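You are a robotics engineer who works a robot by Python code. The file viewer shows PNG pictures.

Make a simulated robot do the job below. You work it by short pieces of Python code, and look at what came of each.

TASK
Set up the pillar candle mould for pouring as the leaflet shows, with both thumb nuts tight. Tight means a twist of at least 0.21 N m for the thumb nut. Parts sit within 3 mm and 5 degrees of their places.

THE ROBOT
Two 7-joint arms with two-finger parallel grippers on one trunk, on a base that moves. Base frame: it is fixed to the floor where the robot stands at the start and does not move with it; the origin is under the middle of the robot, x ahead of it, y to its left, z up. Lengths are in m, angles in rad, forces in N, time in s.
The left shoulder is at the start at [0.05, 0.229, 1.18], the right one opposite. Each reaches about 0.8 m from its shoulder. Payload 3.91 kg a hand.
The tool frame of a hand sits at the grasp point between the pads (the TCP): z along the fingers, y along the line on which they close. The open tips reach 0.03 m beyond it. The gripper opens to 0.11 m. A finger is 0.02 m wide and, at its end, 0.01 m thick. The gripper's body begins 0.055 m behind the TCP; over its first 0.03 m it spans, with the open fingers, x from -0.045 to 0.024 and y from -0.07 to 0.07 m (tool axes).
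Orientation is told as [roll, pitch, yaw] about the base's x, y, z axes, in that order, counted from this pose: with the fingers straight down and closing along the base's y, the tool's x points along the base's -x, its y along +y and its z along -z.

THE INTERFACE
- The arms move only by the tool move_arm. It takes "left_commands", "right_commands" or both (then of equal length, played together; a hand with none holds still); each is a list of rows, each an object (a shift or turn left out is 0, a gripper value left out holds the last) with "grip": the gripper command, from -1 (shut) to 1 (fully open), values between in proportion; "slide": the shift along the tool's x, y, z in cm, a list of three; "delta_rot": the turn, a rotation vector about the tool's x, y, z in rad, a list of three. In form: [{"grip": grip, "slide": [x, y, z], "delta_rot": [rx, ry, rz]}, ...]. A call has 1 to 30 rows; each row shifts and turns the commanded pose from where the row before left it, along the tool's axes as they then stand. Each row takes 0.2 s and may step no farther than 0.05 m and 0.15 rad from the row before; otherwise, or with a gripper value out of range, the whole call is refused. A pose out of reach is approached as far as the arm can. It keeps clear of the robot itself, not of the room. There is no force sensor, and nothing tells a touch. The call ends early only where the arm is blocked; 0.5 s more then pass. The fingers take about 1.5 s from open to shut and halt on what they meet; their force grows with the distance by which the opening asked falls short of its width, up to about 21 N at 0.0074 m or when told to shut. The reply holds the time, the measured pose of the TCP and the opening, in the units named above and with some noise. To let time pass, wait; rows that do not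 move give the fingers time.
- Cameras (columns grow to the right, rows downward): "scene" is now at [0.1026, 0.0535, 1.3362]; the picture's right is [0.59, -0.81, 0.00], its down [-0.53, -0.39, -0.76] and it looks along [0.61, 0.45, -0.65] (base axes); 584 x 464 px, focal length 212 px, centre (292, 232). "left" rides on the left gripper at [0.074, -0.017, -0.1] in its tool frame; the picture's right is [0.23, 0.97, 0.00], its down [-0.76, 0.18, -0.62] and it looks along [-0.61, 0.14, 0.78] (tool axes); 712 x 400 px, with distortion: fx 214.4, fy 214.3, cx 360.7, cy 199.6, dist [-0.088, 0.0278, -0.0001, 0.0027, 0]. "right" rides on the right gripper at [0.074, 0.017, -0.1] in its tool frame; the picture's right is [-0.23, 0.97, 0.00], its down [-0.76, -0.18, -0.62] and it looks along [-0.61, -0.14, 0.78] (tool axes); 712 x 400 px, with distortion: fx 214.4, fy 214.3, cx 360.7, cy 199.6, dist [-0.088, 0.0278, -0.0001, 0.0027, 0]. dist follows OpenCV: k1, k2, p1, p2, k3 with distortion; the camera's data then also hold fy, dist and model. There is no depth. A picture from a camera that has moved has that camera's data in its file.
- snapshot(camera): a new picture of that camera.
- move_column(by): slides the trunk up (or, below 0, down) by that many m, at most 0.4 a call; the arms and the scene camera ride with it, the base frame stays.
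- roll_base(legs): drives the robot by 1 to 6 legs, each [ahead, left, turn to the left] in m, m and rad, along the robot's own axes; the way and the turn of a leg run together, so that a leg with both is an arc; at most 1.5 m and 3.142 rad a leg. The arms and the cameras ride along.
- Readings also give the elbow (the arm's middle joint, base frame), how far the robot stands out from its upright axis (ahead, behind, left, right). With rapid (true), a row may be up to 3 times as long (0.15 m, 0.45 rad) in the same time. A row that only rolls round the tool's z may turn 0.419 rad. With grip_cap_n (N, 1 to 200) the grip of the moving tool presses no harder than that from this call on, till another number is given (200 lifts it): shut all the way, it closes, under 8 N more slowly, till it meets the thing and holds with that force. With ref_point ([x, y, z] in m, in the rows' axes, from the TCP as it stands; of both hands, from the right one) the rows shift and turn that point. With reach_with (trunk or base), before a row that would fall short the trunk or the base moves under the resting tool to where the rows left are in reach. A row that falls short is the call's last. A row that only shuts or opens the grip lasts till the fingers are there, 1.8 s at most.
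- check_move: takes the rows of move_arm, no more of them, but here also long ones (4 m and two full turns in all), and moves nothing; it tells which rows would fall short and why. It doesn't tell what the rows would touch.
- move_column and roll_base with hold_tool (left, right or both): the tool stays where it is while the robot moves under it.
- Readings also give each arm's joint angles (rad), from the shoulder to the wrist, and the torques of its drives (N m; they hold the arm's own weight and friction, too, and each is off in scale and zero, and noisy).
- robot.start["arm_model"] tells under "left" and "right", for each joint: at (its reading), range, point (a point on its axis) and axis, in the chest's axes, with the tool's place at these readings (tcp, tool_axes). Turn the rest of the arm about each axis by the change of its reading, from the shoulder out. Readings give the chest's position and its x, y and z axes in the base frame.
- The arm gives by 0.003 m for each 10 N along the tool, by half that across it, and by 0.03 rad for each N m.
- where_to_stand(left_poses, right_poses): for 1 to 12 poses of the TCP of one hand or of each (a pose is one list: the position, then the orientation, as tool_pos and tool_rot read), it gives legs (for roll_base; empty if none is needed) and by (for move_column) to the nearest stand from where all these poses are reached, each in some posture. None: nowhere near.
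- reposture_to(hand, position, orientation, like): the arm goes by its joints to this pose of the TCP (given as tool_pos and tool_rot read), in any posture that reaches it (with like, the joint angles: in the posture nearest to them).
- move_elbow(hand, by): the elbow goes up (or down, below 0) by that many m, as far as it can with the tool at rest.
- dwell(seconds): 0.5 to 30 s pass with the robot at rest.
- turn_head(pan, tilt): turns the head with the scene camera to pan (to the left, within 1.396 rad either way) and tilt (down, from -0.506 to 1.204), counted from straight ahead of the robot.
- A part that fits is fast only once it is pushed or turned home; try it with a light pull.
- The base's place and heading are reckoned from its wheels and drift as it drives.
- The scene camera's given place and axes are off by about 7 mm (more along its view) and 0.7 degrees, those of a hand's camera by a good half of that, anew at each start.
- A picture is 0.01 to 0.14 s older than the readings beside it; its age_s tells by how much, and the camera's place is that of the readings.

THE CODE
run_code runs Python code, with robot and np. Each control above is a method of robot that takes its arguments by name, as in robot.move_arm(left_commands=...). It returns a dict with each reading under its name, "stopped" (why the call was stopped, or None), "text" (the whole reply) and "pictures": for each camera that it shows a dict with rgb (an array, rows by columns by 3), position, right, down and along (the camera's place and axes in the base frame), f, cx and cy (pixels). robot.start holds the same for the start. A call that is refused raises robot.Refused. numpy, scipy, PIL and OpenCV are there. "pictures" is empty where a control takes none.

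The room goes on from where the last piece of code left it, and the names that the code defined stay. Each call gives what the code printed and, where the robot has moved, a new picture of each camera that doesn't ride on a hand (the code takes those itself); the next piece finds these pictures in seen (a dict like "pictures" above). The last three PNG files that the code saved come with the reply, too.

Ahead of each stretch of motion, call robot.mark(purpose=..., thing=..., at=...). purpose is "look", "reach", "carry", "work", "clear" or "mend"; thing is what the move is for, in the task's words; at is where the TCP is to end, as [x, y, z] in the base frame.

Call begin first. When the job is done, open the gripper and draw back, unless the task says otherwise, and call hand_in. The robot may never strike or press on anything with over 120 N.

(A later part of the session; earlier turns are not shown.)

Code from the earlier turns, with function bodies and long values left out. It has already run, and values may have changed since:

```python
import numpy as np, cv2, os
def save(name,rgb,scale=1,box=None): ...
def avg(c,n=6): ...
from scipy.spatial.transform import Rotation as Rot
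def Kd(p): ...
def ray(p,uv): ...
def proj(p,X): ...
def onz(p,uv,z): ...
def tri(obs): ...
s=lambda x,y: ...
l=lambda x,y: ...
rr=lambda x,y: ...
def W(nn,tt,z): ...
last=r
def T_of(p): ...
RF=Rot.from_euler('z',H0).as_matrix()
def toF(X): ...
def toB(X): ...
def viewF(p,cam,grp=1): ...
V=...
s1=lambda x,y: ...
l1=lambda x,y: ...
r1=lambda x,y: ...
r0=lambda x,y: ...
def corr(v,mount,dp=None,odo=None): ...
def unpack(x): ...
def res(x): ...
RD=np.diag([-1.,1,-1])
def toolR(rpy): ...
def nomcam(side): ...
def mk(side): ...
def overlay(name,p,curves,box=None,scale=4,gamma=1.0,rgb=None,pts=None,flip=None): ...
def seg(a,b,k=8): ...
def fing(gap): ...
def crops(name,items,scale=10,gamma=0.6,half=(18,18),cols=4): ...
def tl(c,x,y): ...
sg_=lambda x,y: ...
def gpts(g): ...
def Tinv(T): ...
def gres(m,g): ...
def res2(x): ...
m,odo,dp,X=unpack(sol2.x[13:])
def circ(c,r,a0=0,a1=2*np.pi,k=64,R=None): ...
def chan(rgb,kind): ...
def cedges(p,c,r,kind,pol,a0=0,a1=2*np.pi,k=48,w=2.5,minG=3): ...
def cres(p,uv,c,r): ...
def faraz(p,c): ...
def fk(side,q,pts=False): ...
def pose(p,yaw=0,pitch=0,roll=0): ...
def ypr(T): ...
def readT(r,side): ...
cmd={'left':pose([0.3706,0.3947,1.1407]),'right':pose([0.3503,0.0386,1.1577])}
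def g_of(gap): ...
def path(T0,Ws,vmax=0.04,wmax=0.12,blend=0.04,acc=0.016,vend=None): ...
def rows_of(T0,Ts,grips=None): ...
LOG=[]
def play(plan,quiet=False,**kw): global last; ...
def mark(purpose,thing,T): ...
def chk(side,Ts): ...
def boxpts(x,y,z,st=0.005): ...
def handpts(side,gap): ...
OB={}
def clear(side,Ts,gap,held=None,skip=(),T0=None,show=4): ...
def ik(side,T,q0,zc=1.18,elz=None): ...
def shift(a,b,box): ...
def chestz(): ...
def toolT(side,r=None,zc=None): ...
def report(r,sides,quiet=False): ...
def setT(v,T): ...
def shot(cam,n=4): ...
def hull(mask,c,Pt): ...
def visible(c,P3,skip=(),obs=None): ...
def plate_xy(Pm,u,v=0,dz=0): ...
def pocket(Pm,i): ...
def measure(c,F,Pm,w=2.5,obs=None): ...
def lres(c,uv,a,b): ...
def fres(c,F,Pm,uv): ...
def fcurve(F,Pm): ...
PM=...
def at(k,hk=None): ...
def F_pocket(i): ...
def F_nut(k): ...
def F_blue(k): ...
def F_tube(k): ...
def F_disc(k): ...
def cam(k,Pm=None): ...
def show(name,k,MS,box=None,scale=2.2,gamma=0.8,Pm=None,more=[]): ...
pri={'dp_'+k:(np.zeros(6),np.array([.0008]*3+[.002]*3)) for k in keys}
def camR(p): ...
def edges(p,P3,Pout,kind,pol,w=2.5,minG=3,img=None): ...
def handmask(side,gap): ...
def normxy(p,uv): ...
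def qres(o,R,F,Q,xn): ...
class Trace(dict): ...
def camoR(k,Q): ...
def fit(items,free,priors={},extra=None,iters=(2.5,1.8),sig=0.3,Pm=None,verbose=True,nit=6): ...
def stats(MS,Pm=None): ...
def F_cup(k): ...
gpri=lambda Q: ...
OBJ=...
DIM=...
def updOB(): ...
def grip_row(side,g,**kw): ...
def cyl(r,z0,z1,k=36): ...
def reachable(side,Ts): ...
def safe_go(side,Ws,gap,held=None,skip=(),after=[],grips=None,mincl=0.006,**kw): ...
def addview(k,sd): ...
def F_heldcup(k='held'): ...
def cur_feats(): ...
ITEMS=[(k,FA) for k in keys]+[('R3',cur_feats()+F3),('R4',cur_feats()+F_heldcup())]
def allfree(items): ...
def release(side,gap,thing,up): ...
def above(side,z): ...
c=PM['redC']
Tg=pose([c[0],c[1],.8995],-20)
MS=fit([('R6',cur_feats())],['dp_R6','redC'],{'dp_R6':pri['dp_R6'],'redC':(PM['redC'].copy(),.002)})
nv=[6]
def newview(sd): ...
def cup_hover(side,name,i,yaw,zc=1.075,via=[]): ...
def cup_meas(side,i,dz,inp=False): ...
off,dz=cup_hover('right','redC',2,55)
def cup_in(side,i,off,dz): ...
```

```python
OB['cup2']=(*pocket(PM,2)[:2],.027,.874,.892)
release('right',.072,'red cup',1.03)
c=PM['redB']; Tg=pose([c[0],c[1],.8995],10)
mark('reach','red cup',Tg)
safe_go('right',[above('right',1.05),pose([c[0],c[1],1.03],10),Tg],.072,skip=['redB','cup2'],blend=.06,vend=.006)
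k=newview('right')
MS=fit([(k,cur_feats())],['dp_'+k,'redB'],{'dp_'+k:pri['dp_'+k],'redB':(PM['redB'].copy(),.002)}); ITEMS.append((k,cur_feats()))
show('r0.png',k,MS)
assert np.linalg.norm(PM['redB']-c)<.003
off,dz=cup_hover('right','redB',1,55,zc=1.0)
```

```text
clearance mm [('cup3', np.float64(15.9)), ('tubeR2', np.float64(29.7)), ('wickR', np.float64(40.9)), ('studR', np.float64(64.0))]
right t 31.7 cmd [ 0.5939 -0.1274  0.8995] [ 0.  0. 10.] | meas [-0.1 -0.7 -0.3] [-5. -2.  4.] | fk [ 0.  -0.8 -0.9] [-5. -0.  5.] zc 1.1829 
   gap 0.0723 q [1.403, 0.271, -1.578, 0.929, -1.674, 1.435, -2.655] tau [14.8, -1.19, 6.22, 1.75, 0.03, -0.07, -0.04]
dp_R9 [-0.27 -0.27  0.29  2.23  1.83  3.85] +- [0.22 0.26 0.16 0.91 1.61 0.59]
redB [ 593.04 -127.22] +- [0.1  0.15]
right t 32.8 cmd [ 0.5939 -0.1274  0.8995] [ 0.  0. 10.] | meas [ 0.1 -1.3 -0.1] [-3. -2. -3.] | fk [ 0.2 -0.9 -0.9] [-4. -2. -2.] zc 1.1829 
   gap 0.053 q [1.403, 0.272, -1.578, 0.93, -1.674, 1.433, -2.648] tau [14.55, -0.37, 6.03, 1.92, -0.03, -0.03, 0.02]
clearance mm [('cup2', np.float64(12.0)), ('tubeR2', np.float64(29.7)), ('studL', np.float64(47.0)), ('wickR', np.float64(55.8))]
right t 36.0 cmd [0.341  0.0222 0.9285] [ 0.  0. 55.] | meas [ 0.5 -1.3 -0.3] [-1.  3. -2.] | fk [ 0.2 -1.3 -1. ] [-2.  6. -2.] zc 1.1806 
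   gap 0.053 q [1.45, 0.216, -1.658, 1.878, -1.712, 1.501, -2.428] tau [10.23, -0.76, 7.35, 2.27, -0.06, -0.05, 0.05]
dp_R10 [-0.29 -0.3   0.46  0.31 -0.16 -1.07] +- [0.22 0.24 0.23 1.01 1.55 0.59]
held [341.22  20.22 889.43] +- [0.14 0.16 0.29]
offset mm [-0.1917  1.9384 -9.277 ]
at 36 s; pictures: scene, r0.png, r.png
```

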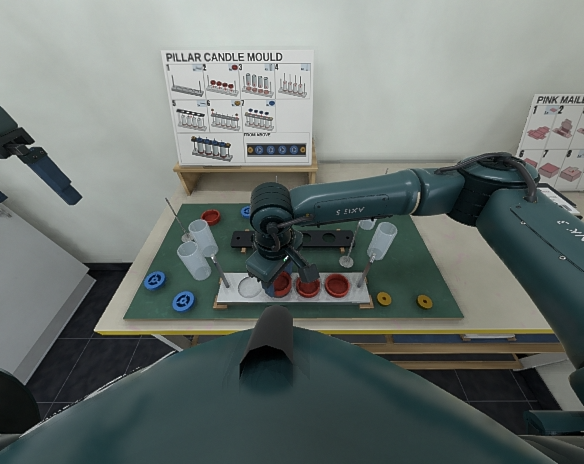

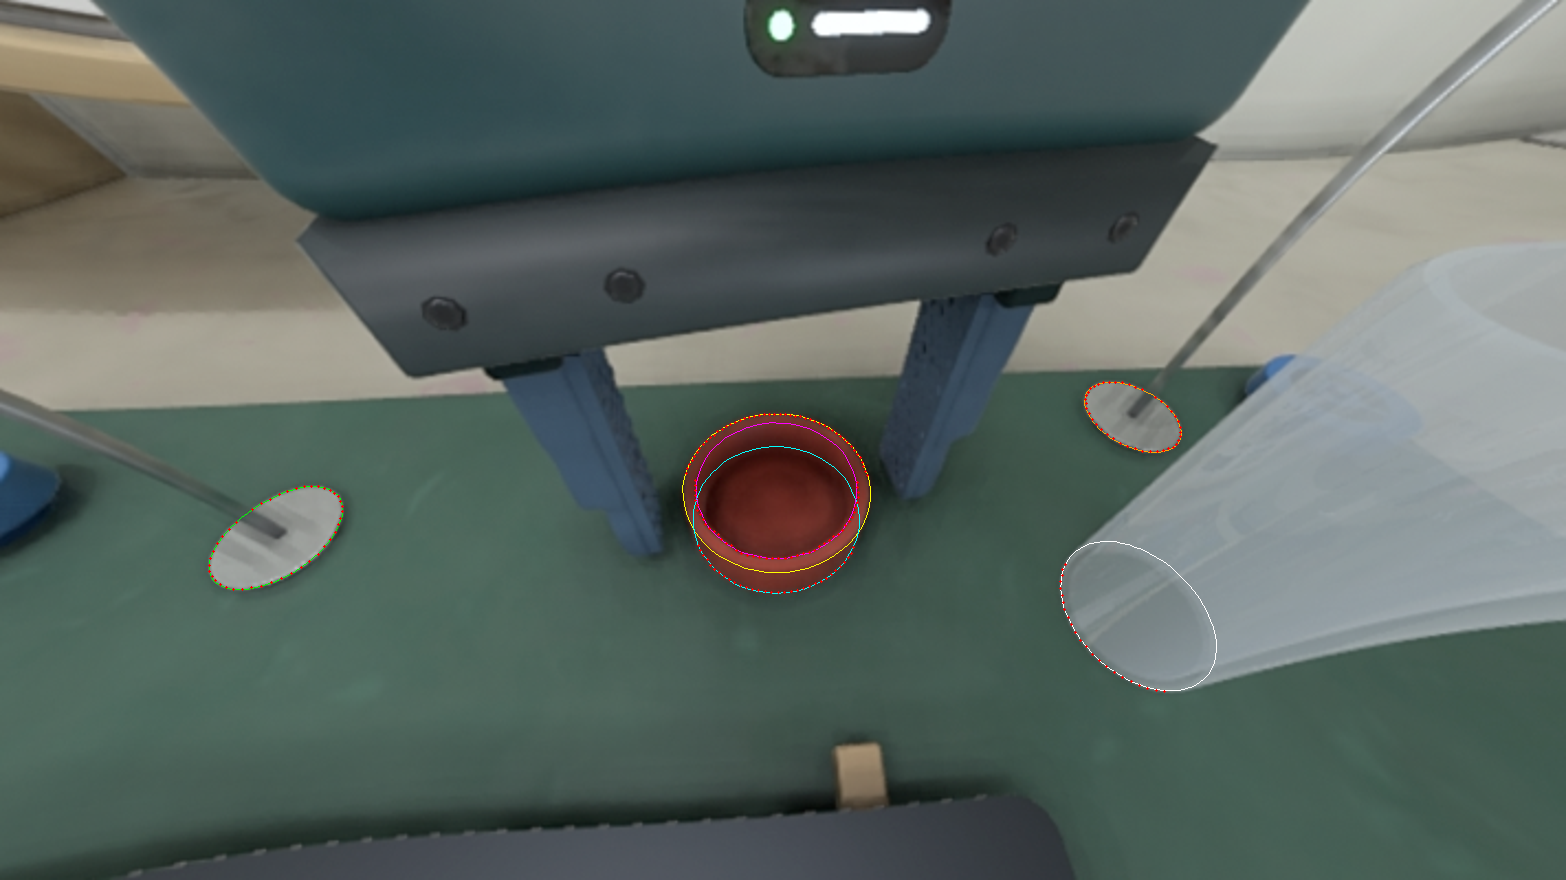

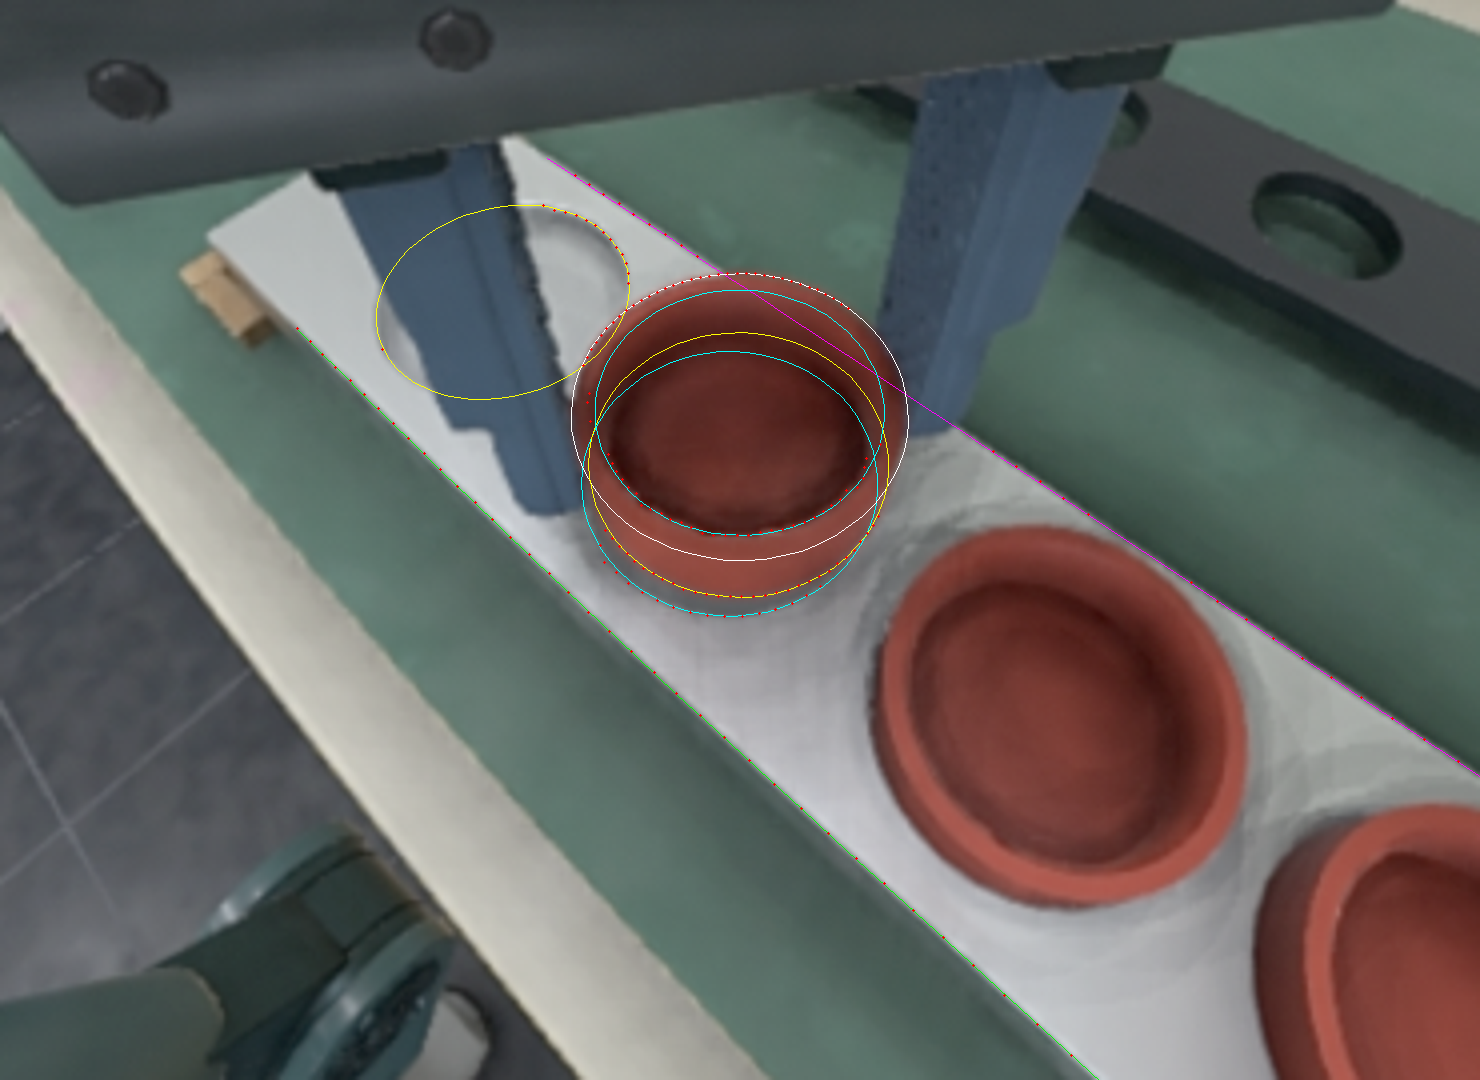

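```python
cup_in('right',1,off-[0,.0003,0],dz)
```

```text
right t 37.1 cmd [0.3408 0.0238 0.913 ] [ 0.  0. 55.] | meas [ 1.5 -1.3  0.4] [-1.  3. -2.] | fk [ 0.9 -1.1  0.6] [-2.  3. -3.] zc 1.1807 
   gap 0.053 q [1.428, 0.208, -1.681, 1.862, -1.742, 1.48, -2.429] tau [10.01, -0.69, 6.84, 2.39, -0.14, -0.09, 0.07]
dp_R11 [-0.75 -0.37  0.04 -0.05  1.37  0.  ] +- [0.2  0.31 0.21 1.13 1.55 0.75]
held [341.25  22.07 874.86] +- [0.18 0.25 0.34]
offset mm [-0.2125  0.0843  5.2885]
at 37 s; pictures: scene, r.png
```

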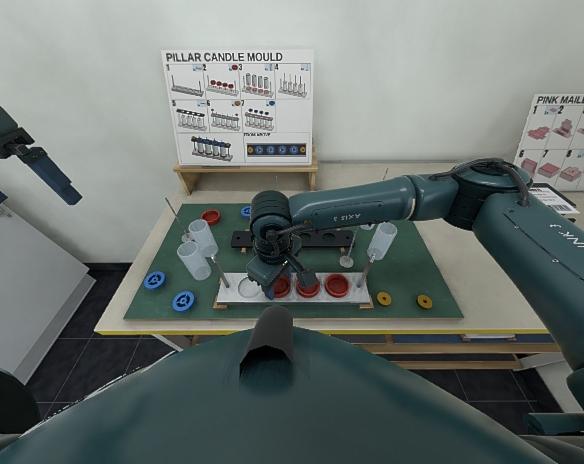

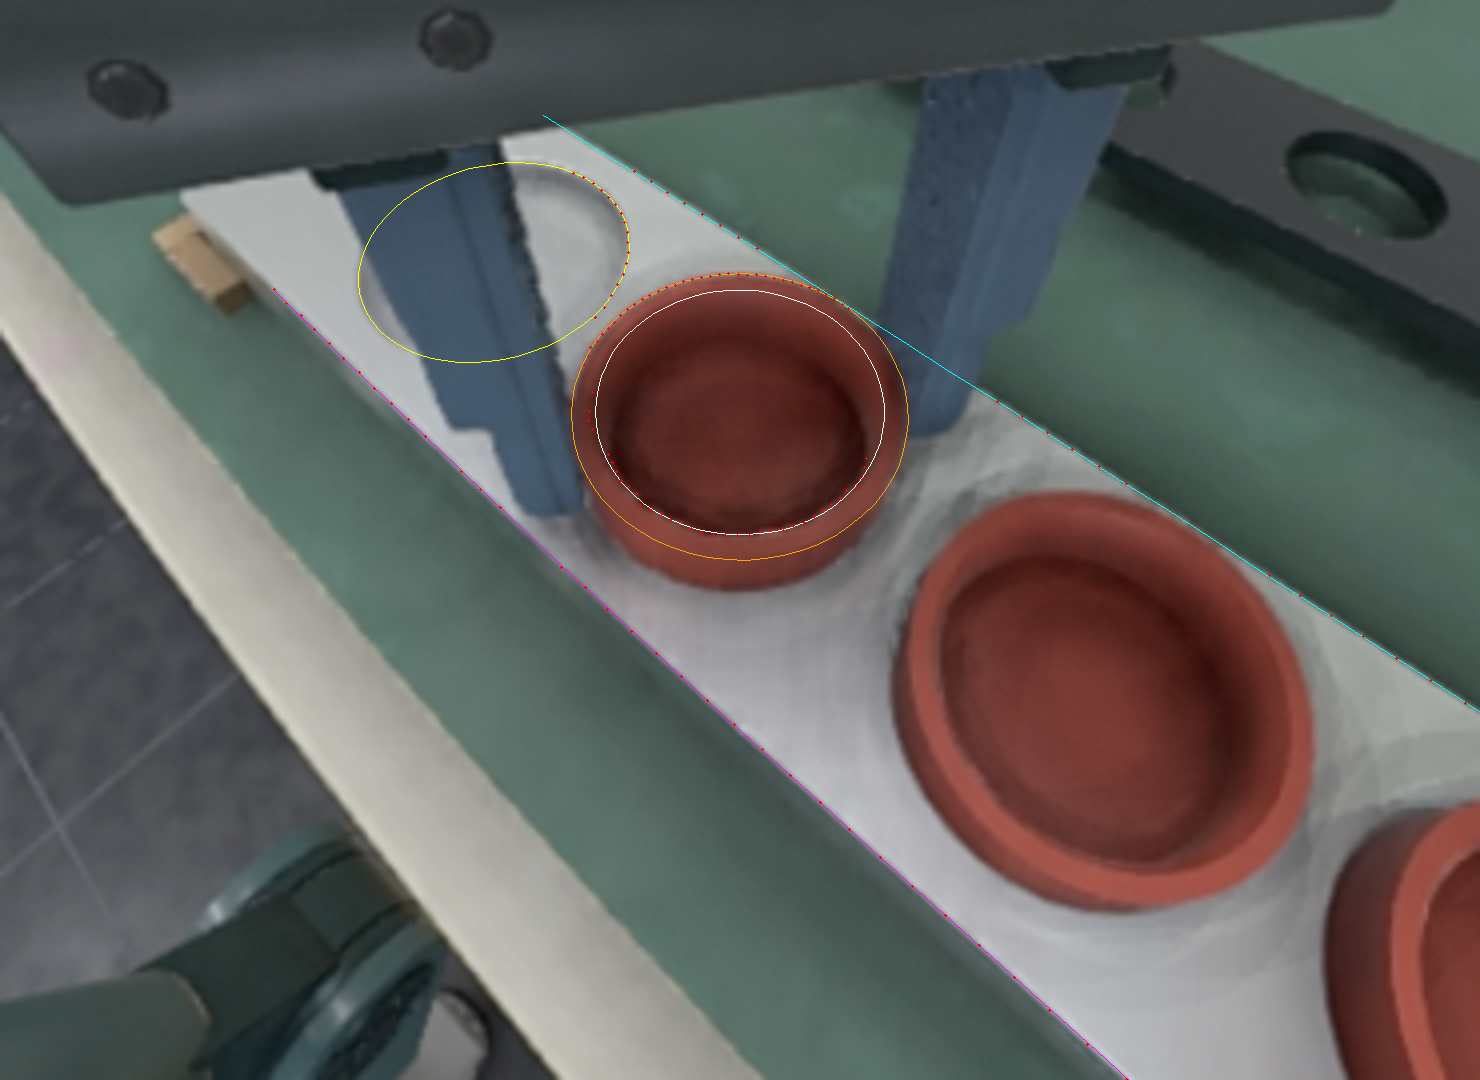

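```python
OB['cup1']=(*pocket(PM,1)[:2],.027,.874,.892)
release('right',.072,'red cup',1.05)
c=PM['tubeR1']; Tg=pose([c[0],c[1],1.02],0)
mark('reach','tube',pose([c[0],c[1],.955]))
safe_go('right',[above('right',1.07),pose([c[0],c[1],1.075],0),Tg],.072,skip=['cup1'],after=[pose([c[0],c[1],.95],0)][:0],blend=.06,vend=.01)
k=newview('right'); ITEMS.append((k,cur_feats()))
MS=fit([(k,cur_feats())],['dp_'+k],{'dp_'+k:pri['dp_'+k]}); show('r.png',k,MS)
c=PM['redA']; p=pocket(PM,0)
Ws=[pose([c[0],c[1],1.09],0),pose([c[0],c[1],.9],0),pose([c[0],c[1],1.07],0),pose([p[0],p[1],1.07],-57),pose([p[0],p[1],.912],-57)]
print(robot.check_move(left_commands=rows_of(cmd['left'],Ws))['text'])
print(last['left_joint angles'])
```

```text
clearance mm [('cup2', np.float64(17.0)), ('tubeR1', np.float64(31.7)), ('wickR', np.float64(33.6)), ('studL', np.float64(45.5))]
right t 41.2 cmd [ 0.4481 -0.2313  1.02  ] [0. 0. 0.] | meas [ 0.  -1.2 -0.4] [-4.  3. -2.] | fk [ 0.1 -0.9 -0.2] [-3.  2. -1.] zc 1.1797 
   gap 0.072 q [1.571, 0.899, -1.475, 1.84, -1.545, 1.667, -2.199] tau [10.01, -0.36, 7.31, 1.53, -0.03, -0.09, 0.0]
dp_R12 [ 0.73  0.12 -0.01  0.43  2.89  2.03] +- [0.21 0.17 0.2  0.58 0.88 0.43]
left hand would fall short: row 1, 2, 3, 5 (row 1: joint 1, 2 at its end (1 is at the shoulder); short by 0.012 m and 0.0 rad; another posture of the arm reaches the last pose; with reach_with the robot looks for a place from which the rows are in reach)
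[-0.161, 2.023, 0.353, 1.885, 2.047, -1.587, 0.435]
at 41 s; pictures: scene, r.png
```

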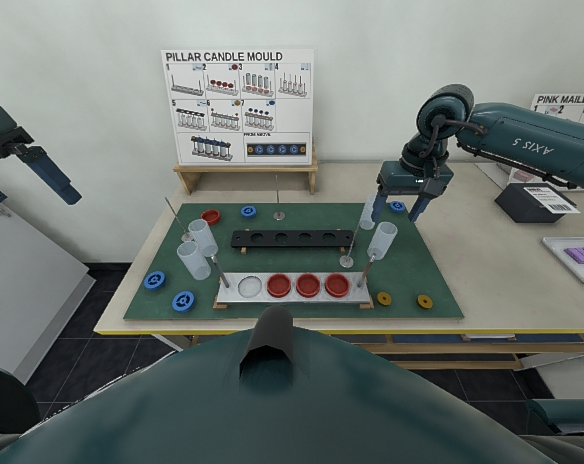

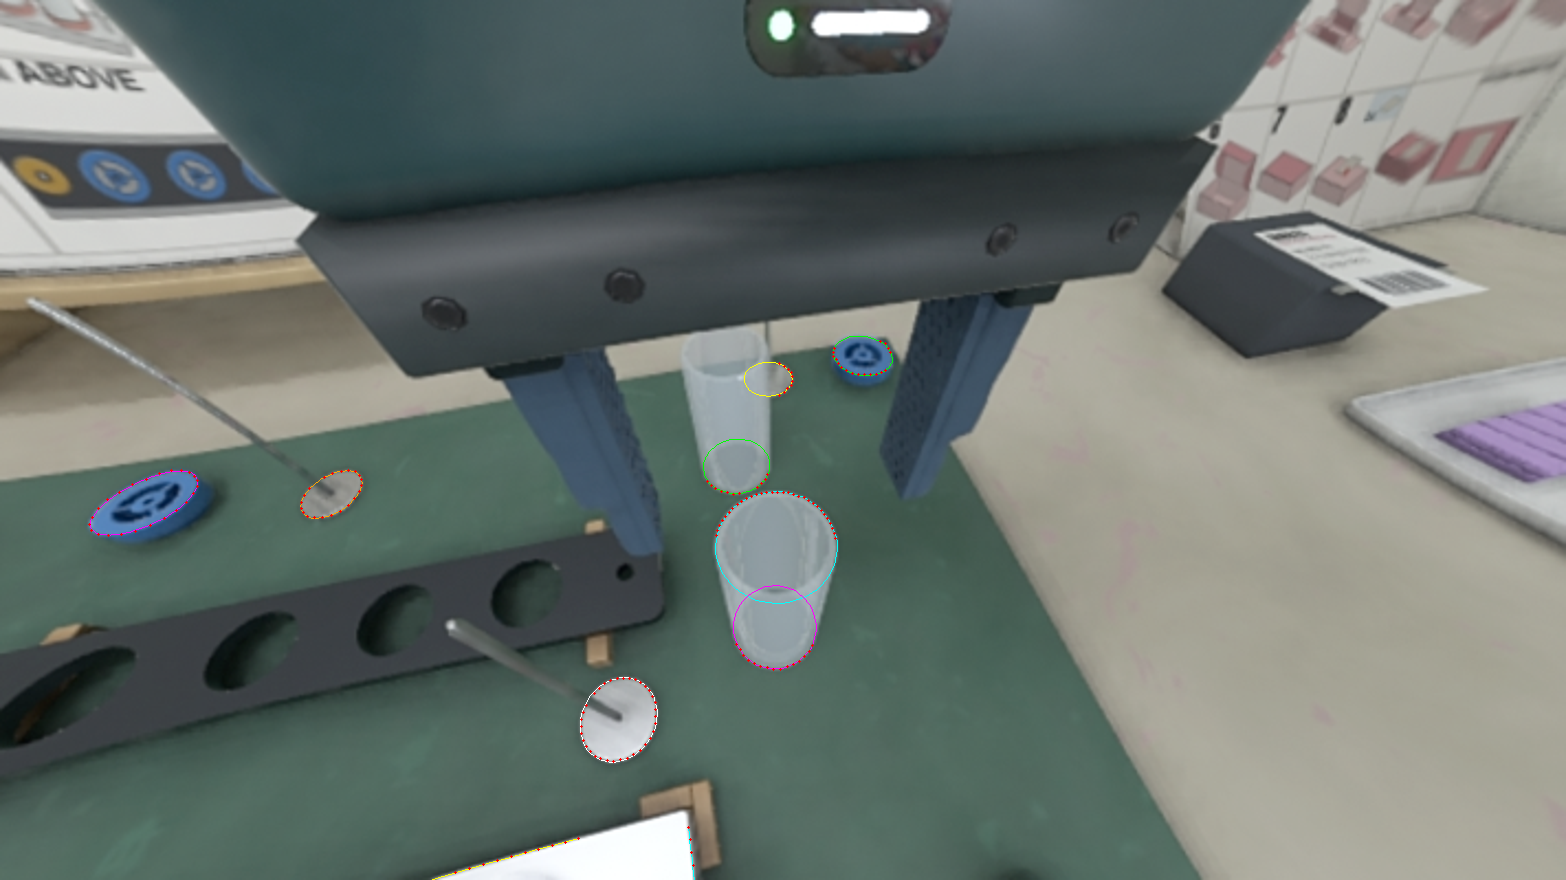

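```python
qL=np.array(last['left_joint angles'])
for tgt in ([.50,.26,1.12],[.55,.245,1.12],[.45,.3,1.13]):
  for elz in(0.0,0.06):
    q,e=ik('left',pose(tgt,0),[1.6,.6,-1.5,1.4,1.7,-1.7,.7],elz=elz)
    tr=np.array([fk('left',qL+(q-qL)*u)[:3,3]+[0,0,1.18] for u in np.linspace(0,1,9)])
    print(tgt,elz,q.round(2),round(e,4)); print(tr.round(2).T)
```

```text
[0.5, 0.26, 1.12] 0.0 [ 1.53  0.76 -1.09  1.52  1.52 -2.02  0.75] 0.0
[[0.37 0.36 0.36 0.37 0.39 0.42 0.45 0.48 0.5 ]
 [0.39 0.44 0.46 0.46 0.43 0.4  0.35 0.31 0.26]
 [1.14 1.13 1.11 1.08 1.06 1.05 1.06 1.08 1.12]]
[0.5, 0.26, 1.12] 0.06 [ 1.83  0.81 -1.55  1.52  1.75 -1.79  0.73] 0.0
[[0.37 0.36 0.36 0.37 0.4  0.43 0.46 0.48 0.5 ]
 [0.39 0.44 0.45 0.44 0.41 0.37 0.32 0.29 0.26]
 [1.14 1.13 1.1  1.07 1.05 1.05 1.06 1.08 1.12]]
[0.55, 0.245, 1.12] 0.0 [ 1.53  0.59 -1.05  1.26  1.37 -2.03  0.62] 0.0
[[0.37 0.37 0.37 0.38 0.41 0.45 0.49 0.53 0.55]
 [0.39 0.45 0.47 0.48 0.45 0.41 0.36 0.3  0.24]
 [1.14 1.13 1.1  1.07 1.04 1.03 1.04 1.07 1.12]]
[0.55, 0.245, 1.12] 0.06 [ 1.8   0.65 -1.53  1.26  1.69 -1.8   0.63] 0.0
[[0.37 0.36 0.37 0.39 0.42 0.46 0.5  0.53 0.55]
 [0.39 0.44 0.46 0.46 0.42 0.37 0.32 0.28 0.24]
 [1.14 1.13 1.09 1.06 1.04 1.03 1.04 1.07 1.12]]
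[0.45, 0.3, 1.13] 0.0 [ 1.52  0.95 -1.05  1.71  1.61 -2.05  0.77] 0.0
[[0.37 0.36 0.35 0.35 0.37 0.39 0.41 0.43 0.45]
 [0.39 0.43 0.45 0.45 0.43 0.41 0.37 0.34 0.3 ]
 [1.14 1.13 1.12 1.1  1.08 1.08 1.08 1.1  1.13]]
[0.45, 0.3, 1.13] 0.06 [ 1.9   1.01 -1.57  1.71  1.79 -1.83  0.74] 0.0
[[0.37 0.35 0.35 0.36 0.37 0.39 0.42 0.44 0.45]
 [0.39 0.43 0.45 0.44 0.42 0.38 0.35 0.32 0.3 ]
 [1.14 1.13 1.11 1.09 1.07 1.07 1.08 1.1  1.13]]
at 41 s; pictures: none, as the robot has not moved
```

```python
Tg=pose([.50,.26,1.125],0)
q,e=ik('left',Tg,[1.6,.6,-1.5,1.4,1.7,-1.7,.7],elz=.06)
def repost(side,Tg,q):
    global last
    r=robot.reposture_to(hand=side,position=[float(x) for x in toB(Tg[:3,3])],orientation=[float(x) for x in Rot.from_matrix(RF@Tg[:3,:3]@RD).as_euler('xyz')],like=[float(x) for x in q])
    last=r; cmd[side]=Tg.copy(); LOG.append(({k:v.copy() for k,v in cmd.items()},{k:v for k,v in r.items() if k!='pictures'})); report(r,['left','right']); return r
mark('reach','red cup',pose([*PM['redA'],.9]))
r=repost('left',Tg,q); print(r['text'])
k=newview('left'); ITEMS.append((k,cur_feats()))
MS=fit([(k,cur_feats())],['dp_'+k],{'dp_'+k:pri['dp_'+k]},iters=(3.5,2)); show('l.png',k,MS)
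```

```text
left t 45.4 cmd [0.5   0.26  1.125] [0. 0. 0.] | meas [ 0.6 -0.8  0.2] [ 2. -1.  2.] | fk [-0.   0.   0.4] [ 1. -3.  4.] zc 1.1789 
   gap 0.1101 q [1.794, 0.806, -1.466, 1.506, 1.71, -1.843, 0.731] tau [12.43, -1.96, 5.39, 0.71, 0.12, 0.04, -0.03]
right t 45.4 cmd [ 0.4481 -0.2313  1.02  ] [0. 0. 0.] | meas [ 0.3 -0.9 -0.1] [-4.  1. -2.] | fk [ 0.1 -0.8  0. ] [-4.  2. -0.] zc 1.1789 
   gap 0.072 q [1.583, 0.899, -1.487, 1.84, -1.539, 1.663, -2.199] tau [10.29, -1.21, 7.34, 1.2, -0.03, -0.04, 0.0]
t: 45.4
left_tool_pos: [0.5462, 0.681, 1.1252]
left_tool_rot: [0.002, -0.001, 0.29]
left_finger_gap: 0.1101
left_joint angles: [1.794, 0.806, -1.466, 1.506, 1.71, -1.843, 0.731]
left_joint torques: [12.43, -1.96, 5.39, 0.71, 0.12, 0.04, -0.03]
left_elbow: [0.276, 0.7874, 1.2326]
right_tool_pos: [0.6356, 0.195, 1.0199]
right_tool_rot: [-0.004, 0.001, 0.286]
right_finger_gap: 0.072
right_joint angles: [1.583, 0.899, -1.487, 1.84, -1.539, 1.663, -2.199]
right_joint torques: [10.29, -1.21, 7.34, 1.2, -0.03, -0.04, 0.0]
right_elbow: [0.5153, -0.0778, 1.1846]
trunk travel left (down, up): [-0.4, 0.103]
robot x, y, heading: [0.1398, 0.2903, 0.288]
stands out: [0.549, 0.295, 0.504, 0.523]
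chest position: [0.1387, 0.2878, 1.18]
chest axes: [[0.9589, 0.2838, 0.0], [-0.2838, 0.9589, -0.0001], [0.0, 0.0001, 1.0]]
head pan, tilt: [0.002, 0.848]
dp_L13 [-0.1  -0.13  0.28  0.77  1.76 -0.21] +- [0.37 0.21 0.25 0.54 1.02 0.31]
at 45 s; pictures: scene, l.png
```

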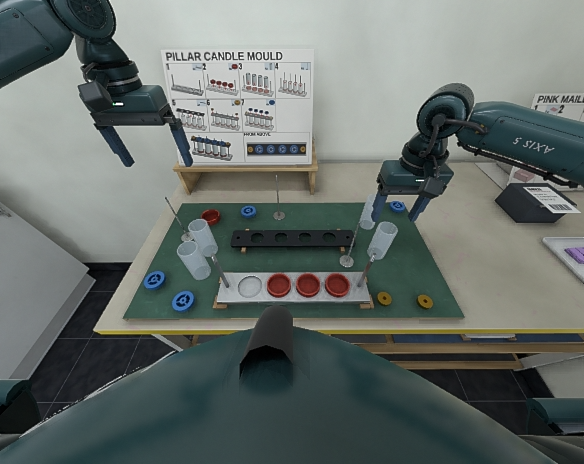

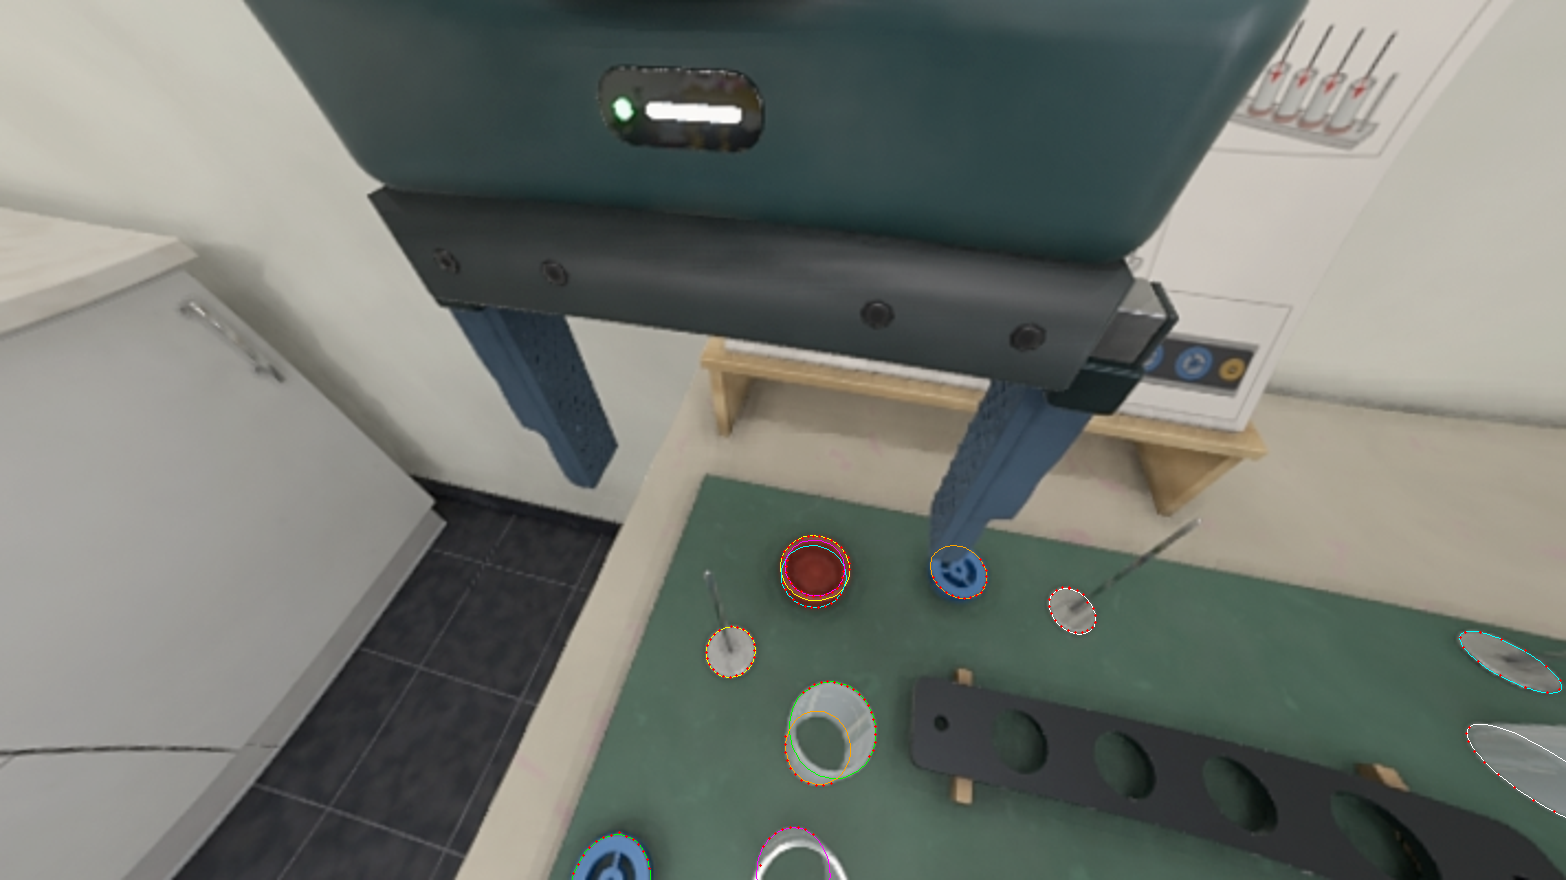

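```python
c=PM['redA']; Tg=pose([c[0],c[1],.8995],0)
safe_go('left',[pose([c[0],c[1],1.06],0),Tg],.095,skip=['redA'],grips=g_of(.074),blend=.05,vend=.006)
k=newview('left')
MS=fit([(k,cur_feats())],['dp_'+k,'redA'],{'dp_'+k:pri['dp_'+k],'redA':(PM['redA'].copy(),.002)}); ITEMS.append((k,cur_feats()))
show('r0.png',k,MS)
print(c,V[k]['Tfk'][:3,3]+PM['dp_'+k][:3])
assert np.linalg.norm(PM['redA']-c)<.003
off,dz=cup_hover('left','redA',0,-57,zc=1.075)
```

```text
clearance mm [('tubeL2', np.float64(25.5)), ('wickL', np.float64(33.1)), ('blue3', np.float64(34.0)), ('tubeL1', np.float64(75.1))]
left t 47.7 cmd [0.5765 0.241  0.8995] [0. 0. 0.] | meas [ 0.2  0.1 -0.2] [ 2. -1.  2.] | fk [-0.8  0.1 -0.7] [ 2. -1.  3.] zc 1.1804 
   gap 0.0739 q [1.41, 0.586, -1.592, 1.14, 1.492, -1.415, 0.565] tau [14.96, 0.56, 4.96, 1.43, 0.17, -0.06, -0.03]
dp_L14 [-1.1  -0.58  0.28  0.1   1.88 -0.27] +- [0.24 0.22 0.15 0.9  1.62 0.58]
redA [575.31 240.3 ] +- [0.12 0.13]
[0.5765 0.241 ] [0.5746 0.2406 0.8991]
left t 48.8 cmd [0.5765 0.241  0.8995] [0. 0. 0.] | meas [0.3 0.1 0. ] [ 2. -1.  2.] | fk [-0.8  0.1 -0.7] [ 2. -1.  3.] zc 1.1804 
   gap 0.0525 q [1.41, 0.586, -1.592, 1.14, 1.492, -1.415, 0.565] tau [14.69, 0.02, 4.71, 1.08, 0.21, -0.06, -0.1]
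clearance mm [('cup1', np.float64(11.9)), ('studL', np.float64(14.3)), ('tubeL2', np.float64(30.1)), ('wickL', np.float64(34.3))]
left t 53.1 cmd [0.3407 0.088  0.9287] [  0.   0. -57.] | meas [1.3 0.7 0.3] [ 5. -3. -1.] | fk [-0.   0.7 -0.2] [ 3. -4. -2.] zc 1.1834 
   gap 0.0525 q [1.428, 0.604, -1.651, 2.135, 1.381, -1.501, 0.546] tau [10.18, -0.18, 4.89, 2.11, 0.11, -0.03, -0.08]
dp_L15 [ 0.89  0.44 -0.23 -0.21  1.49  0.8 ] +- [0.13 0.18 0.2  1.01 0.89 0.5 ]
held [342.24  88.31 889.64] +- [0.15 0.13 0.31]
offset mm [-1.551  -0.3029 -9.4931]
at 53 s; pictures: scene, r0.png, r.png
```

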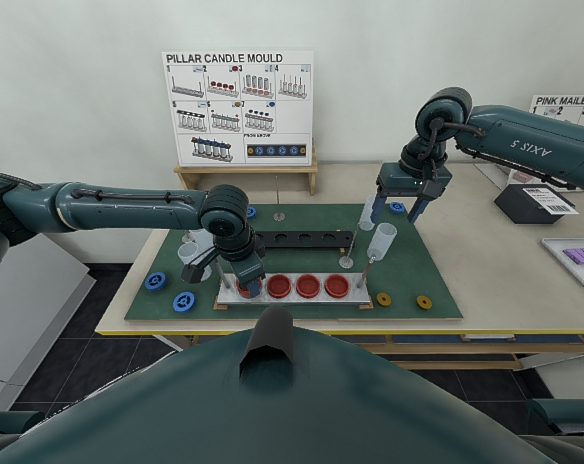

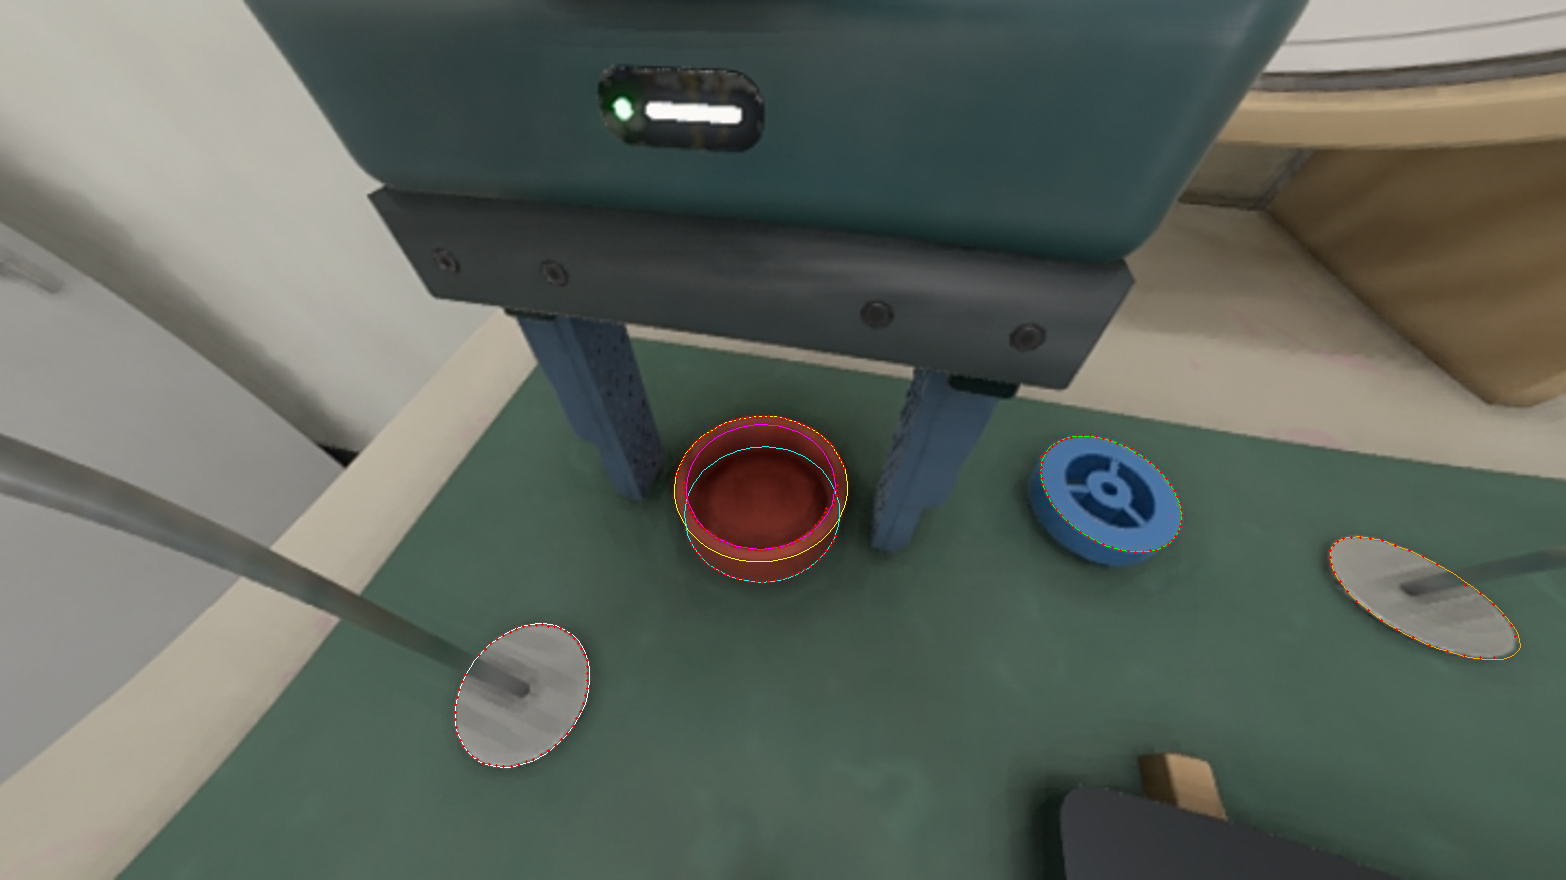

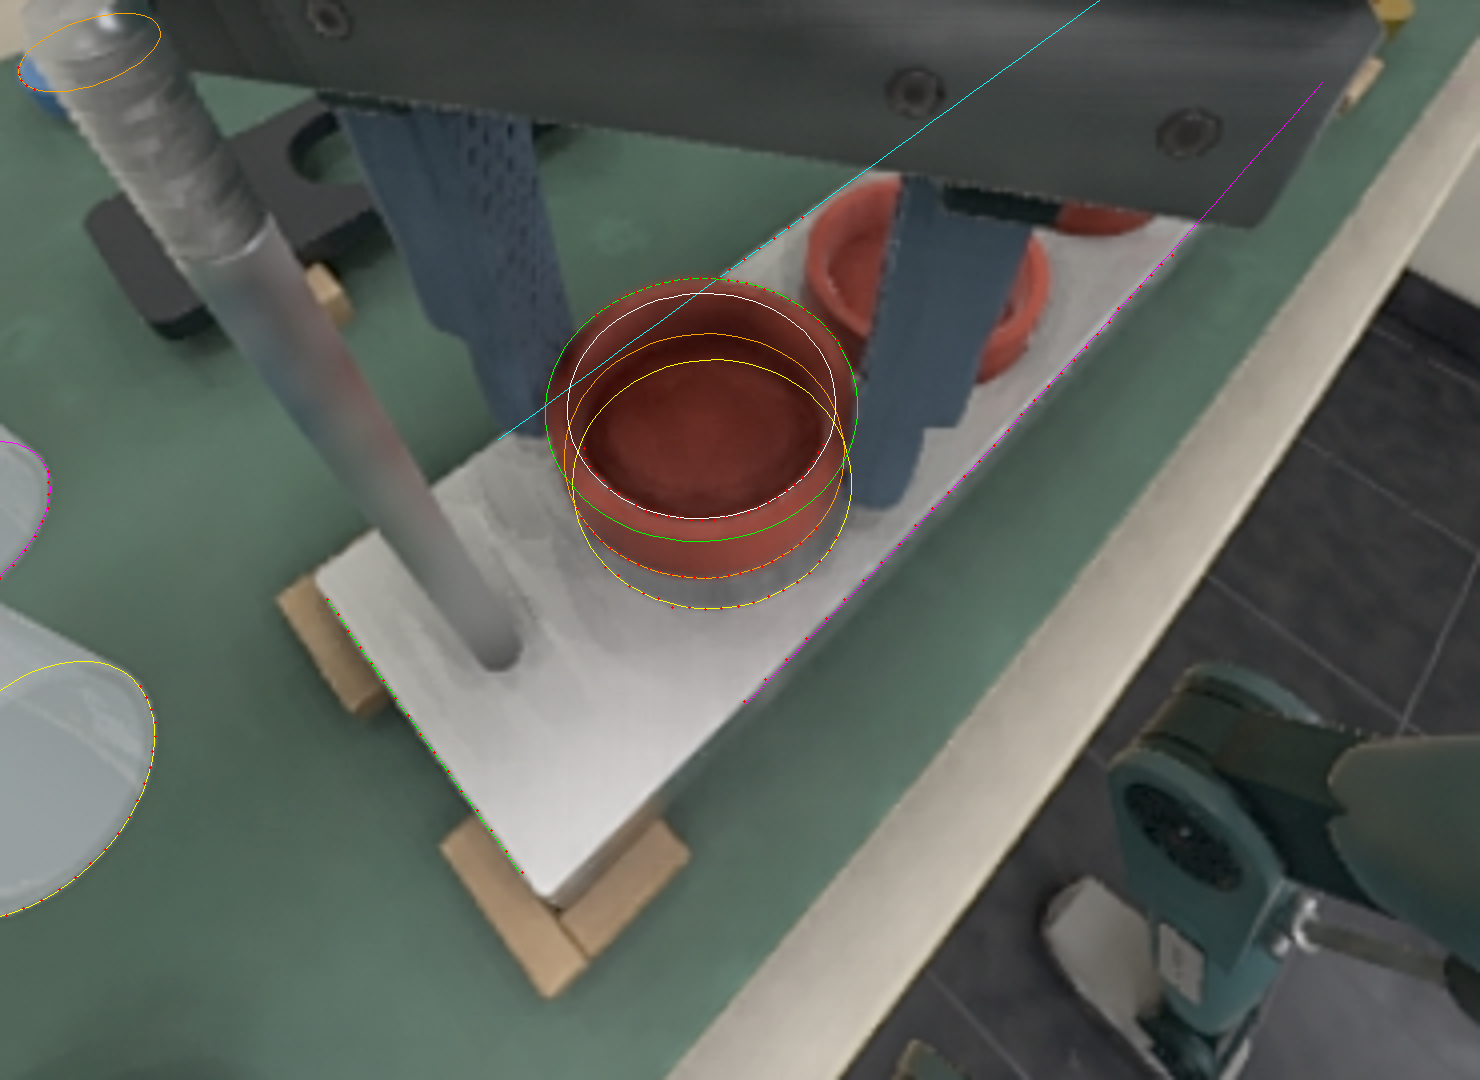

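```python
cup_in('left',0,off,dz)
```

```text
left t 54.3 cmd [0.3391 0.0877 0.913 ] [  0.   0. -57.] | meas [-0.1  0.1  1.6] [ 5. -3. -1.] | fk [-0.2  0.3 -0. ] [ 3. -3. -2.] zc 1.1834 
   gap 0.0525 q [1.398, 0.599, -1.674, 2.126, 1.34, -1.48, 0.548] tau [9.05, -0.02, 4.19, 2.09, 0.24, 0.1, -0.12]
dp_L16 [ 0.66  0.41  0.34 -0.19 -0.6   1.21] +- [0.2  0.19 0.27 1.1  1.52 0.69]
held [340.6   87.64 874.7 ] +- [0.2  0.22 0.37]
offset mm [0.0951 0.3584 5.4476]
at 54 s; pictures: scene, r.png
```

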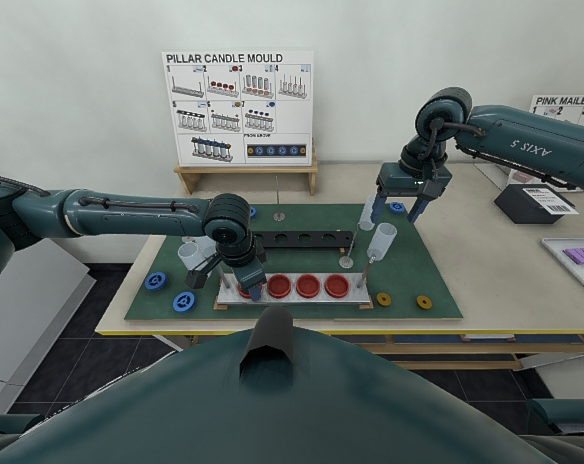

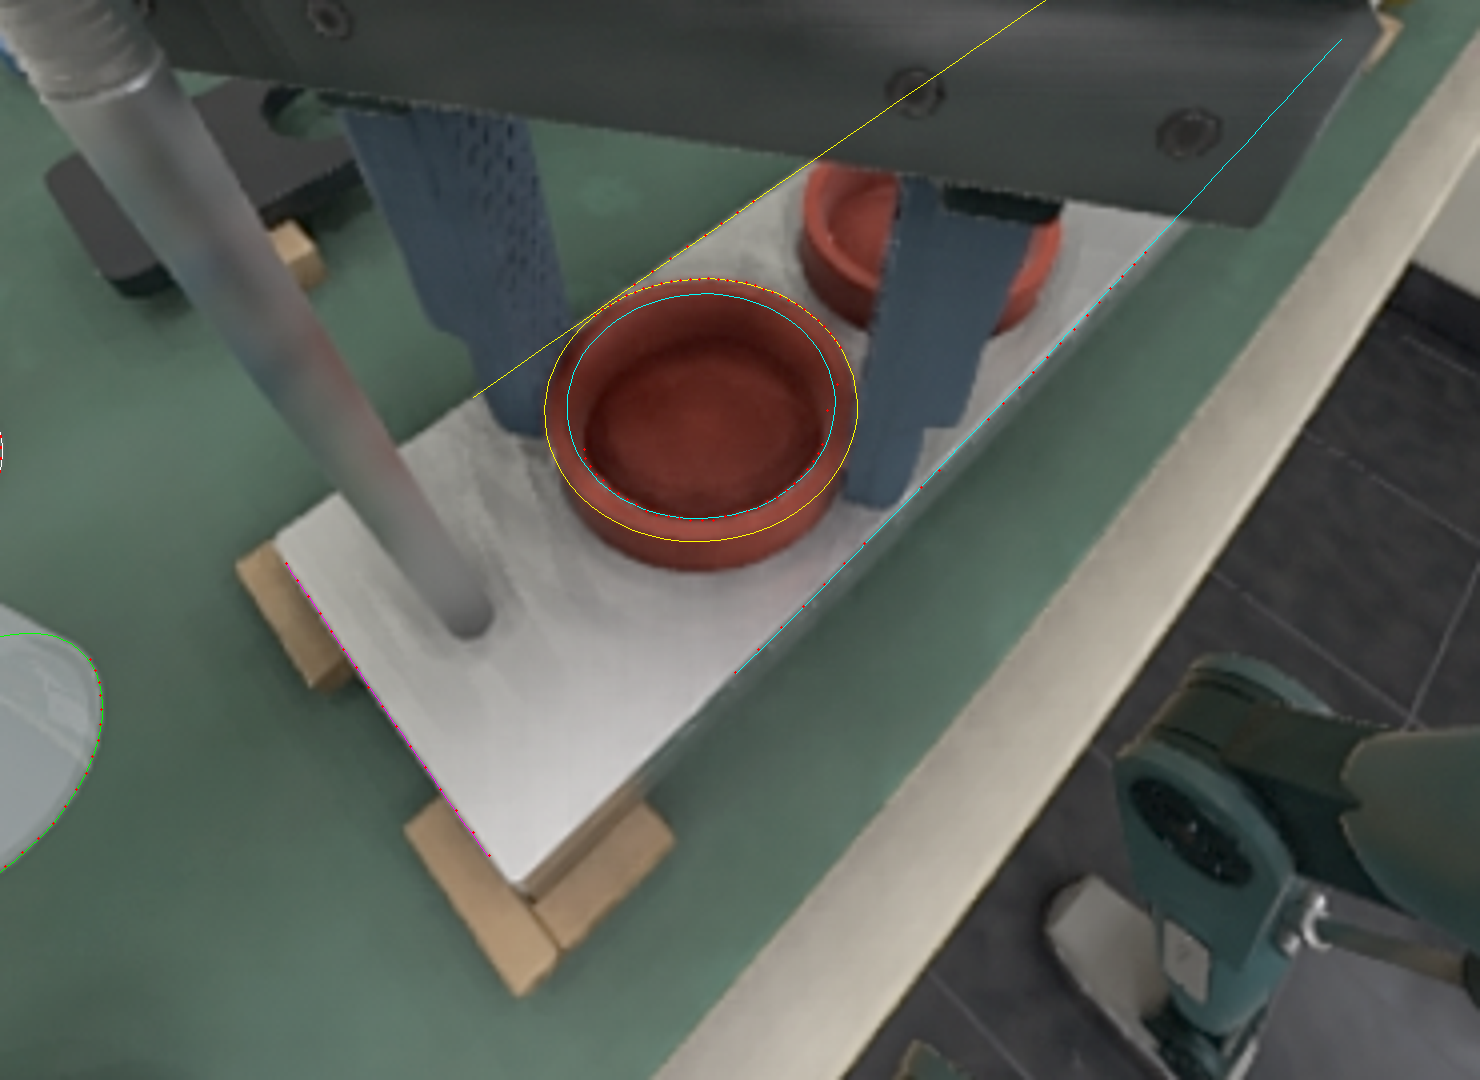

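```python
OB['cup0']=(*pocket(PM,0)[:2],.027,.874,.892)
# earlier views keep their own feature lists; picked cups were static until gripped
ITEMS=[(k,[F for F in Fs if not F[0].startswith('h')]) for k,Fs in ITEMS]
MS=fit(ITEMS,allfree(ITEMS)+['redD3'],pri,extra=[gpri],verbose=False,iters=(2,))
for f in ['dp_'+k for k,_ in ITEMS]+['m_left','m_right','m_scene','gg']+DIM+OBJ: print(f,(PM[f]*1e3).round(2))
updOB()
for sd in('left','right'): m[sd]=PM['m_'+sd].copy()
release('left',.070,'red cup',1.05)
c=PM['tubeL1']; Tg=pose([c[0],c[1],.952],-35)
mark('reach','tube',Tg)
safe_go('left',[above('left',1.07),pose([c[0],c[1],1.07],-35),Tg],.070,skip=['tubeL1','cup0'],blend=.04,vend=.008)
k=newview('left')
MS=fit([(k,cur_feats())],['dp_'+k,'tubeL1'],{'dp_'+k:pri['dp_'+k],'tubeL1':(PM['tubeL1'].copy(),.002)}); ITEMS.append((k,cur_feats()))
show('r0.png',k,MS)
```

```text
dp_S2 [ 0.04 -0.2   0.05  0.19  0.14  0.04]
dp_L0 [-0.4  -0.39  0.07 -0.2  -1.46  0.35]
dp_R0 [ 0.38  0.37 -0.1  -0.34  1.06 -0.84]
dp_L1 [ 0.3   0.36  1.01 -0.12 -0.07 -0.53]
dp_R1 [ 0.49  0.19 -0.08  0.28  0.42  0.35]
dp_R2 [-0.27 -0.33 -0.44  0.12 -0.79 -0.6 ]
dp_R3 [-0.21  0.15 -0.51  1.07 -2.23  1.23]
dp_R4 [-0.28 -0.39 -0.17  1.02  0.63  0.5 ]
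dp_R6 [ 0.18  0.6   0.09  1.   -0.08 -0.9 ]
dp_R7 [-0.16 -0.22  0.13 -0.94  0.43 -1.09]
dp_R9 [-0.36  0.07  0.01  0.85  0.06  0.72]
dp_R10 [-0.26 -0.24  0.22  0.97  0.41 -0.6 ]
dp_R12 [ 0.63 -0.    0.17 -0.39  2.64  1.07]
dp_L13 [-0.07  0.29 -0.14  0.17  0.64 -0.39]
dp_L14 [-0.7  -0.38  0.1   0.69  1.04 -0.65]
dp_L15 [ 0.69  0.13 -0.39  0.2   1.19  1.17]
m_left [-5.1  -2.36 -6.69  1.14  6.12  3.04]
m_right [ 2.08 -3.11  3.52  3.19  2.75  3.75]
m_scene [ 7.9  -2.44 -0.49 -1.75 -2.06  1.21]
gg [  9.21  30.03  55.46  22.71  45.69  25.05 -63.69  22.31  54.47 -73.83  23.99   6.5  -87.49]
plate [340.82 -10.82   5.49]
zplate [880.03]
pitch [65.91]
rp [27.62]
pw [35.97]
pl [167.81]
zmat [861.25]
rcup [27.05 23.57 26.51]
hcup [16.87]
rnut [14.95]
hnut [13.93]
rblue [22.37]
hblue [15.03]
rtube [21.86]
htube [98.66]
rdisc [18.09]
hdisc [1.18]
redA [575.59 240.55]
redB [ 592.91 -127.3 ]
redC [ 518.96 -314.43]
redD [ 387.62 -310.59]
nutA [ 314.72 -212.59]
nutB [ 308.01 -299.86]
blue1 [308.33 232.06]
blue2 [360.04 317.94]
blue3 [598.43 128.55]
blue4 [ 621.98 -341.6 ]
wickB [590.66  33.25]
wickL [503.17 290.24]
wickR [ 420.82 -148.89]
wickR2 [ 626.82 -269.19]
tubeL1 [388.2  217.39]
tubeL2 [456.5  215.48]
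tubeR1 [ 447.63 -231.48]
tubeR2 [ 553.86 -230.73]
clearance mm [('studL', np.float64(13.8)), ('cup1', np.float64(18.0)), ('tubeL2', np.float64(25.1)), ('blue1', np.float64(60.0))]
left t 58.1 cmd [0.3882 0.2174 0.952 ] [  0.   0. -35.] | meas [-0.1 -0.4 -0.2] [ 0.  0. -1.] | fk [-0.1  0.6  0.1] [-1. -0.  1.] zc 1.1771 
   gap 0.0705 q [1.482, 0.993, -1.587, 2.087, 1.484, -1.515, 0.487] tau [9.67, 0.5, 5.02, 0.98, 0.13, 0.05, -0.12]
dp_L17 [-0.49  0.23 -0.19 -1.5  -1.17  0.55] +- [0.16 0.08 0.11 0.27 0.79 0.25]
tubeL1 [387.71 217.39] +- [0.12 0.13]
at 58 s; pictures: scene, r0.png
```

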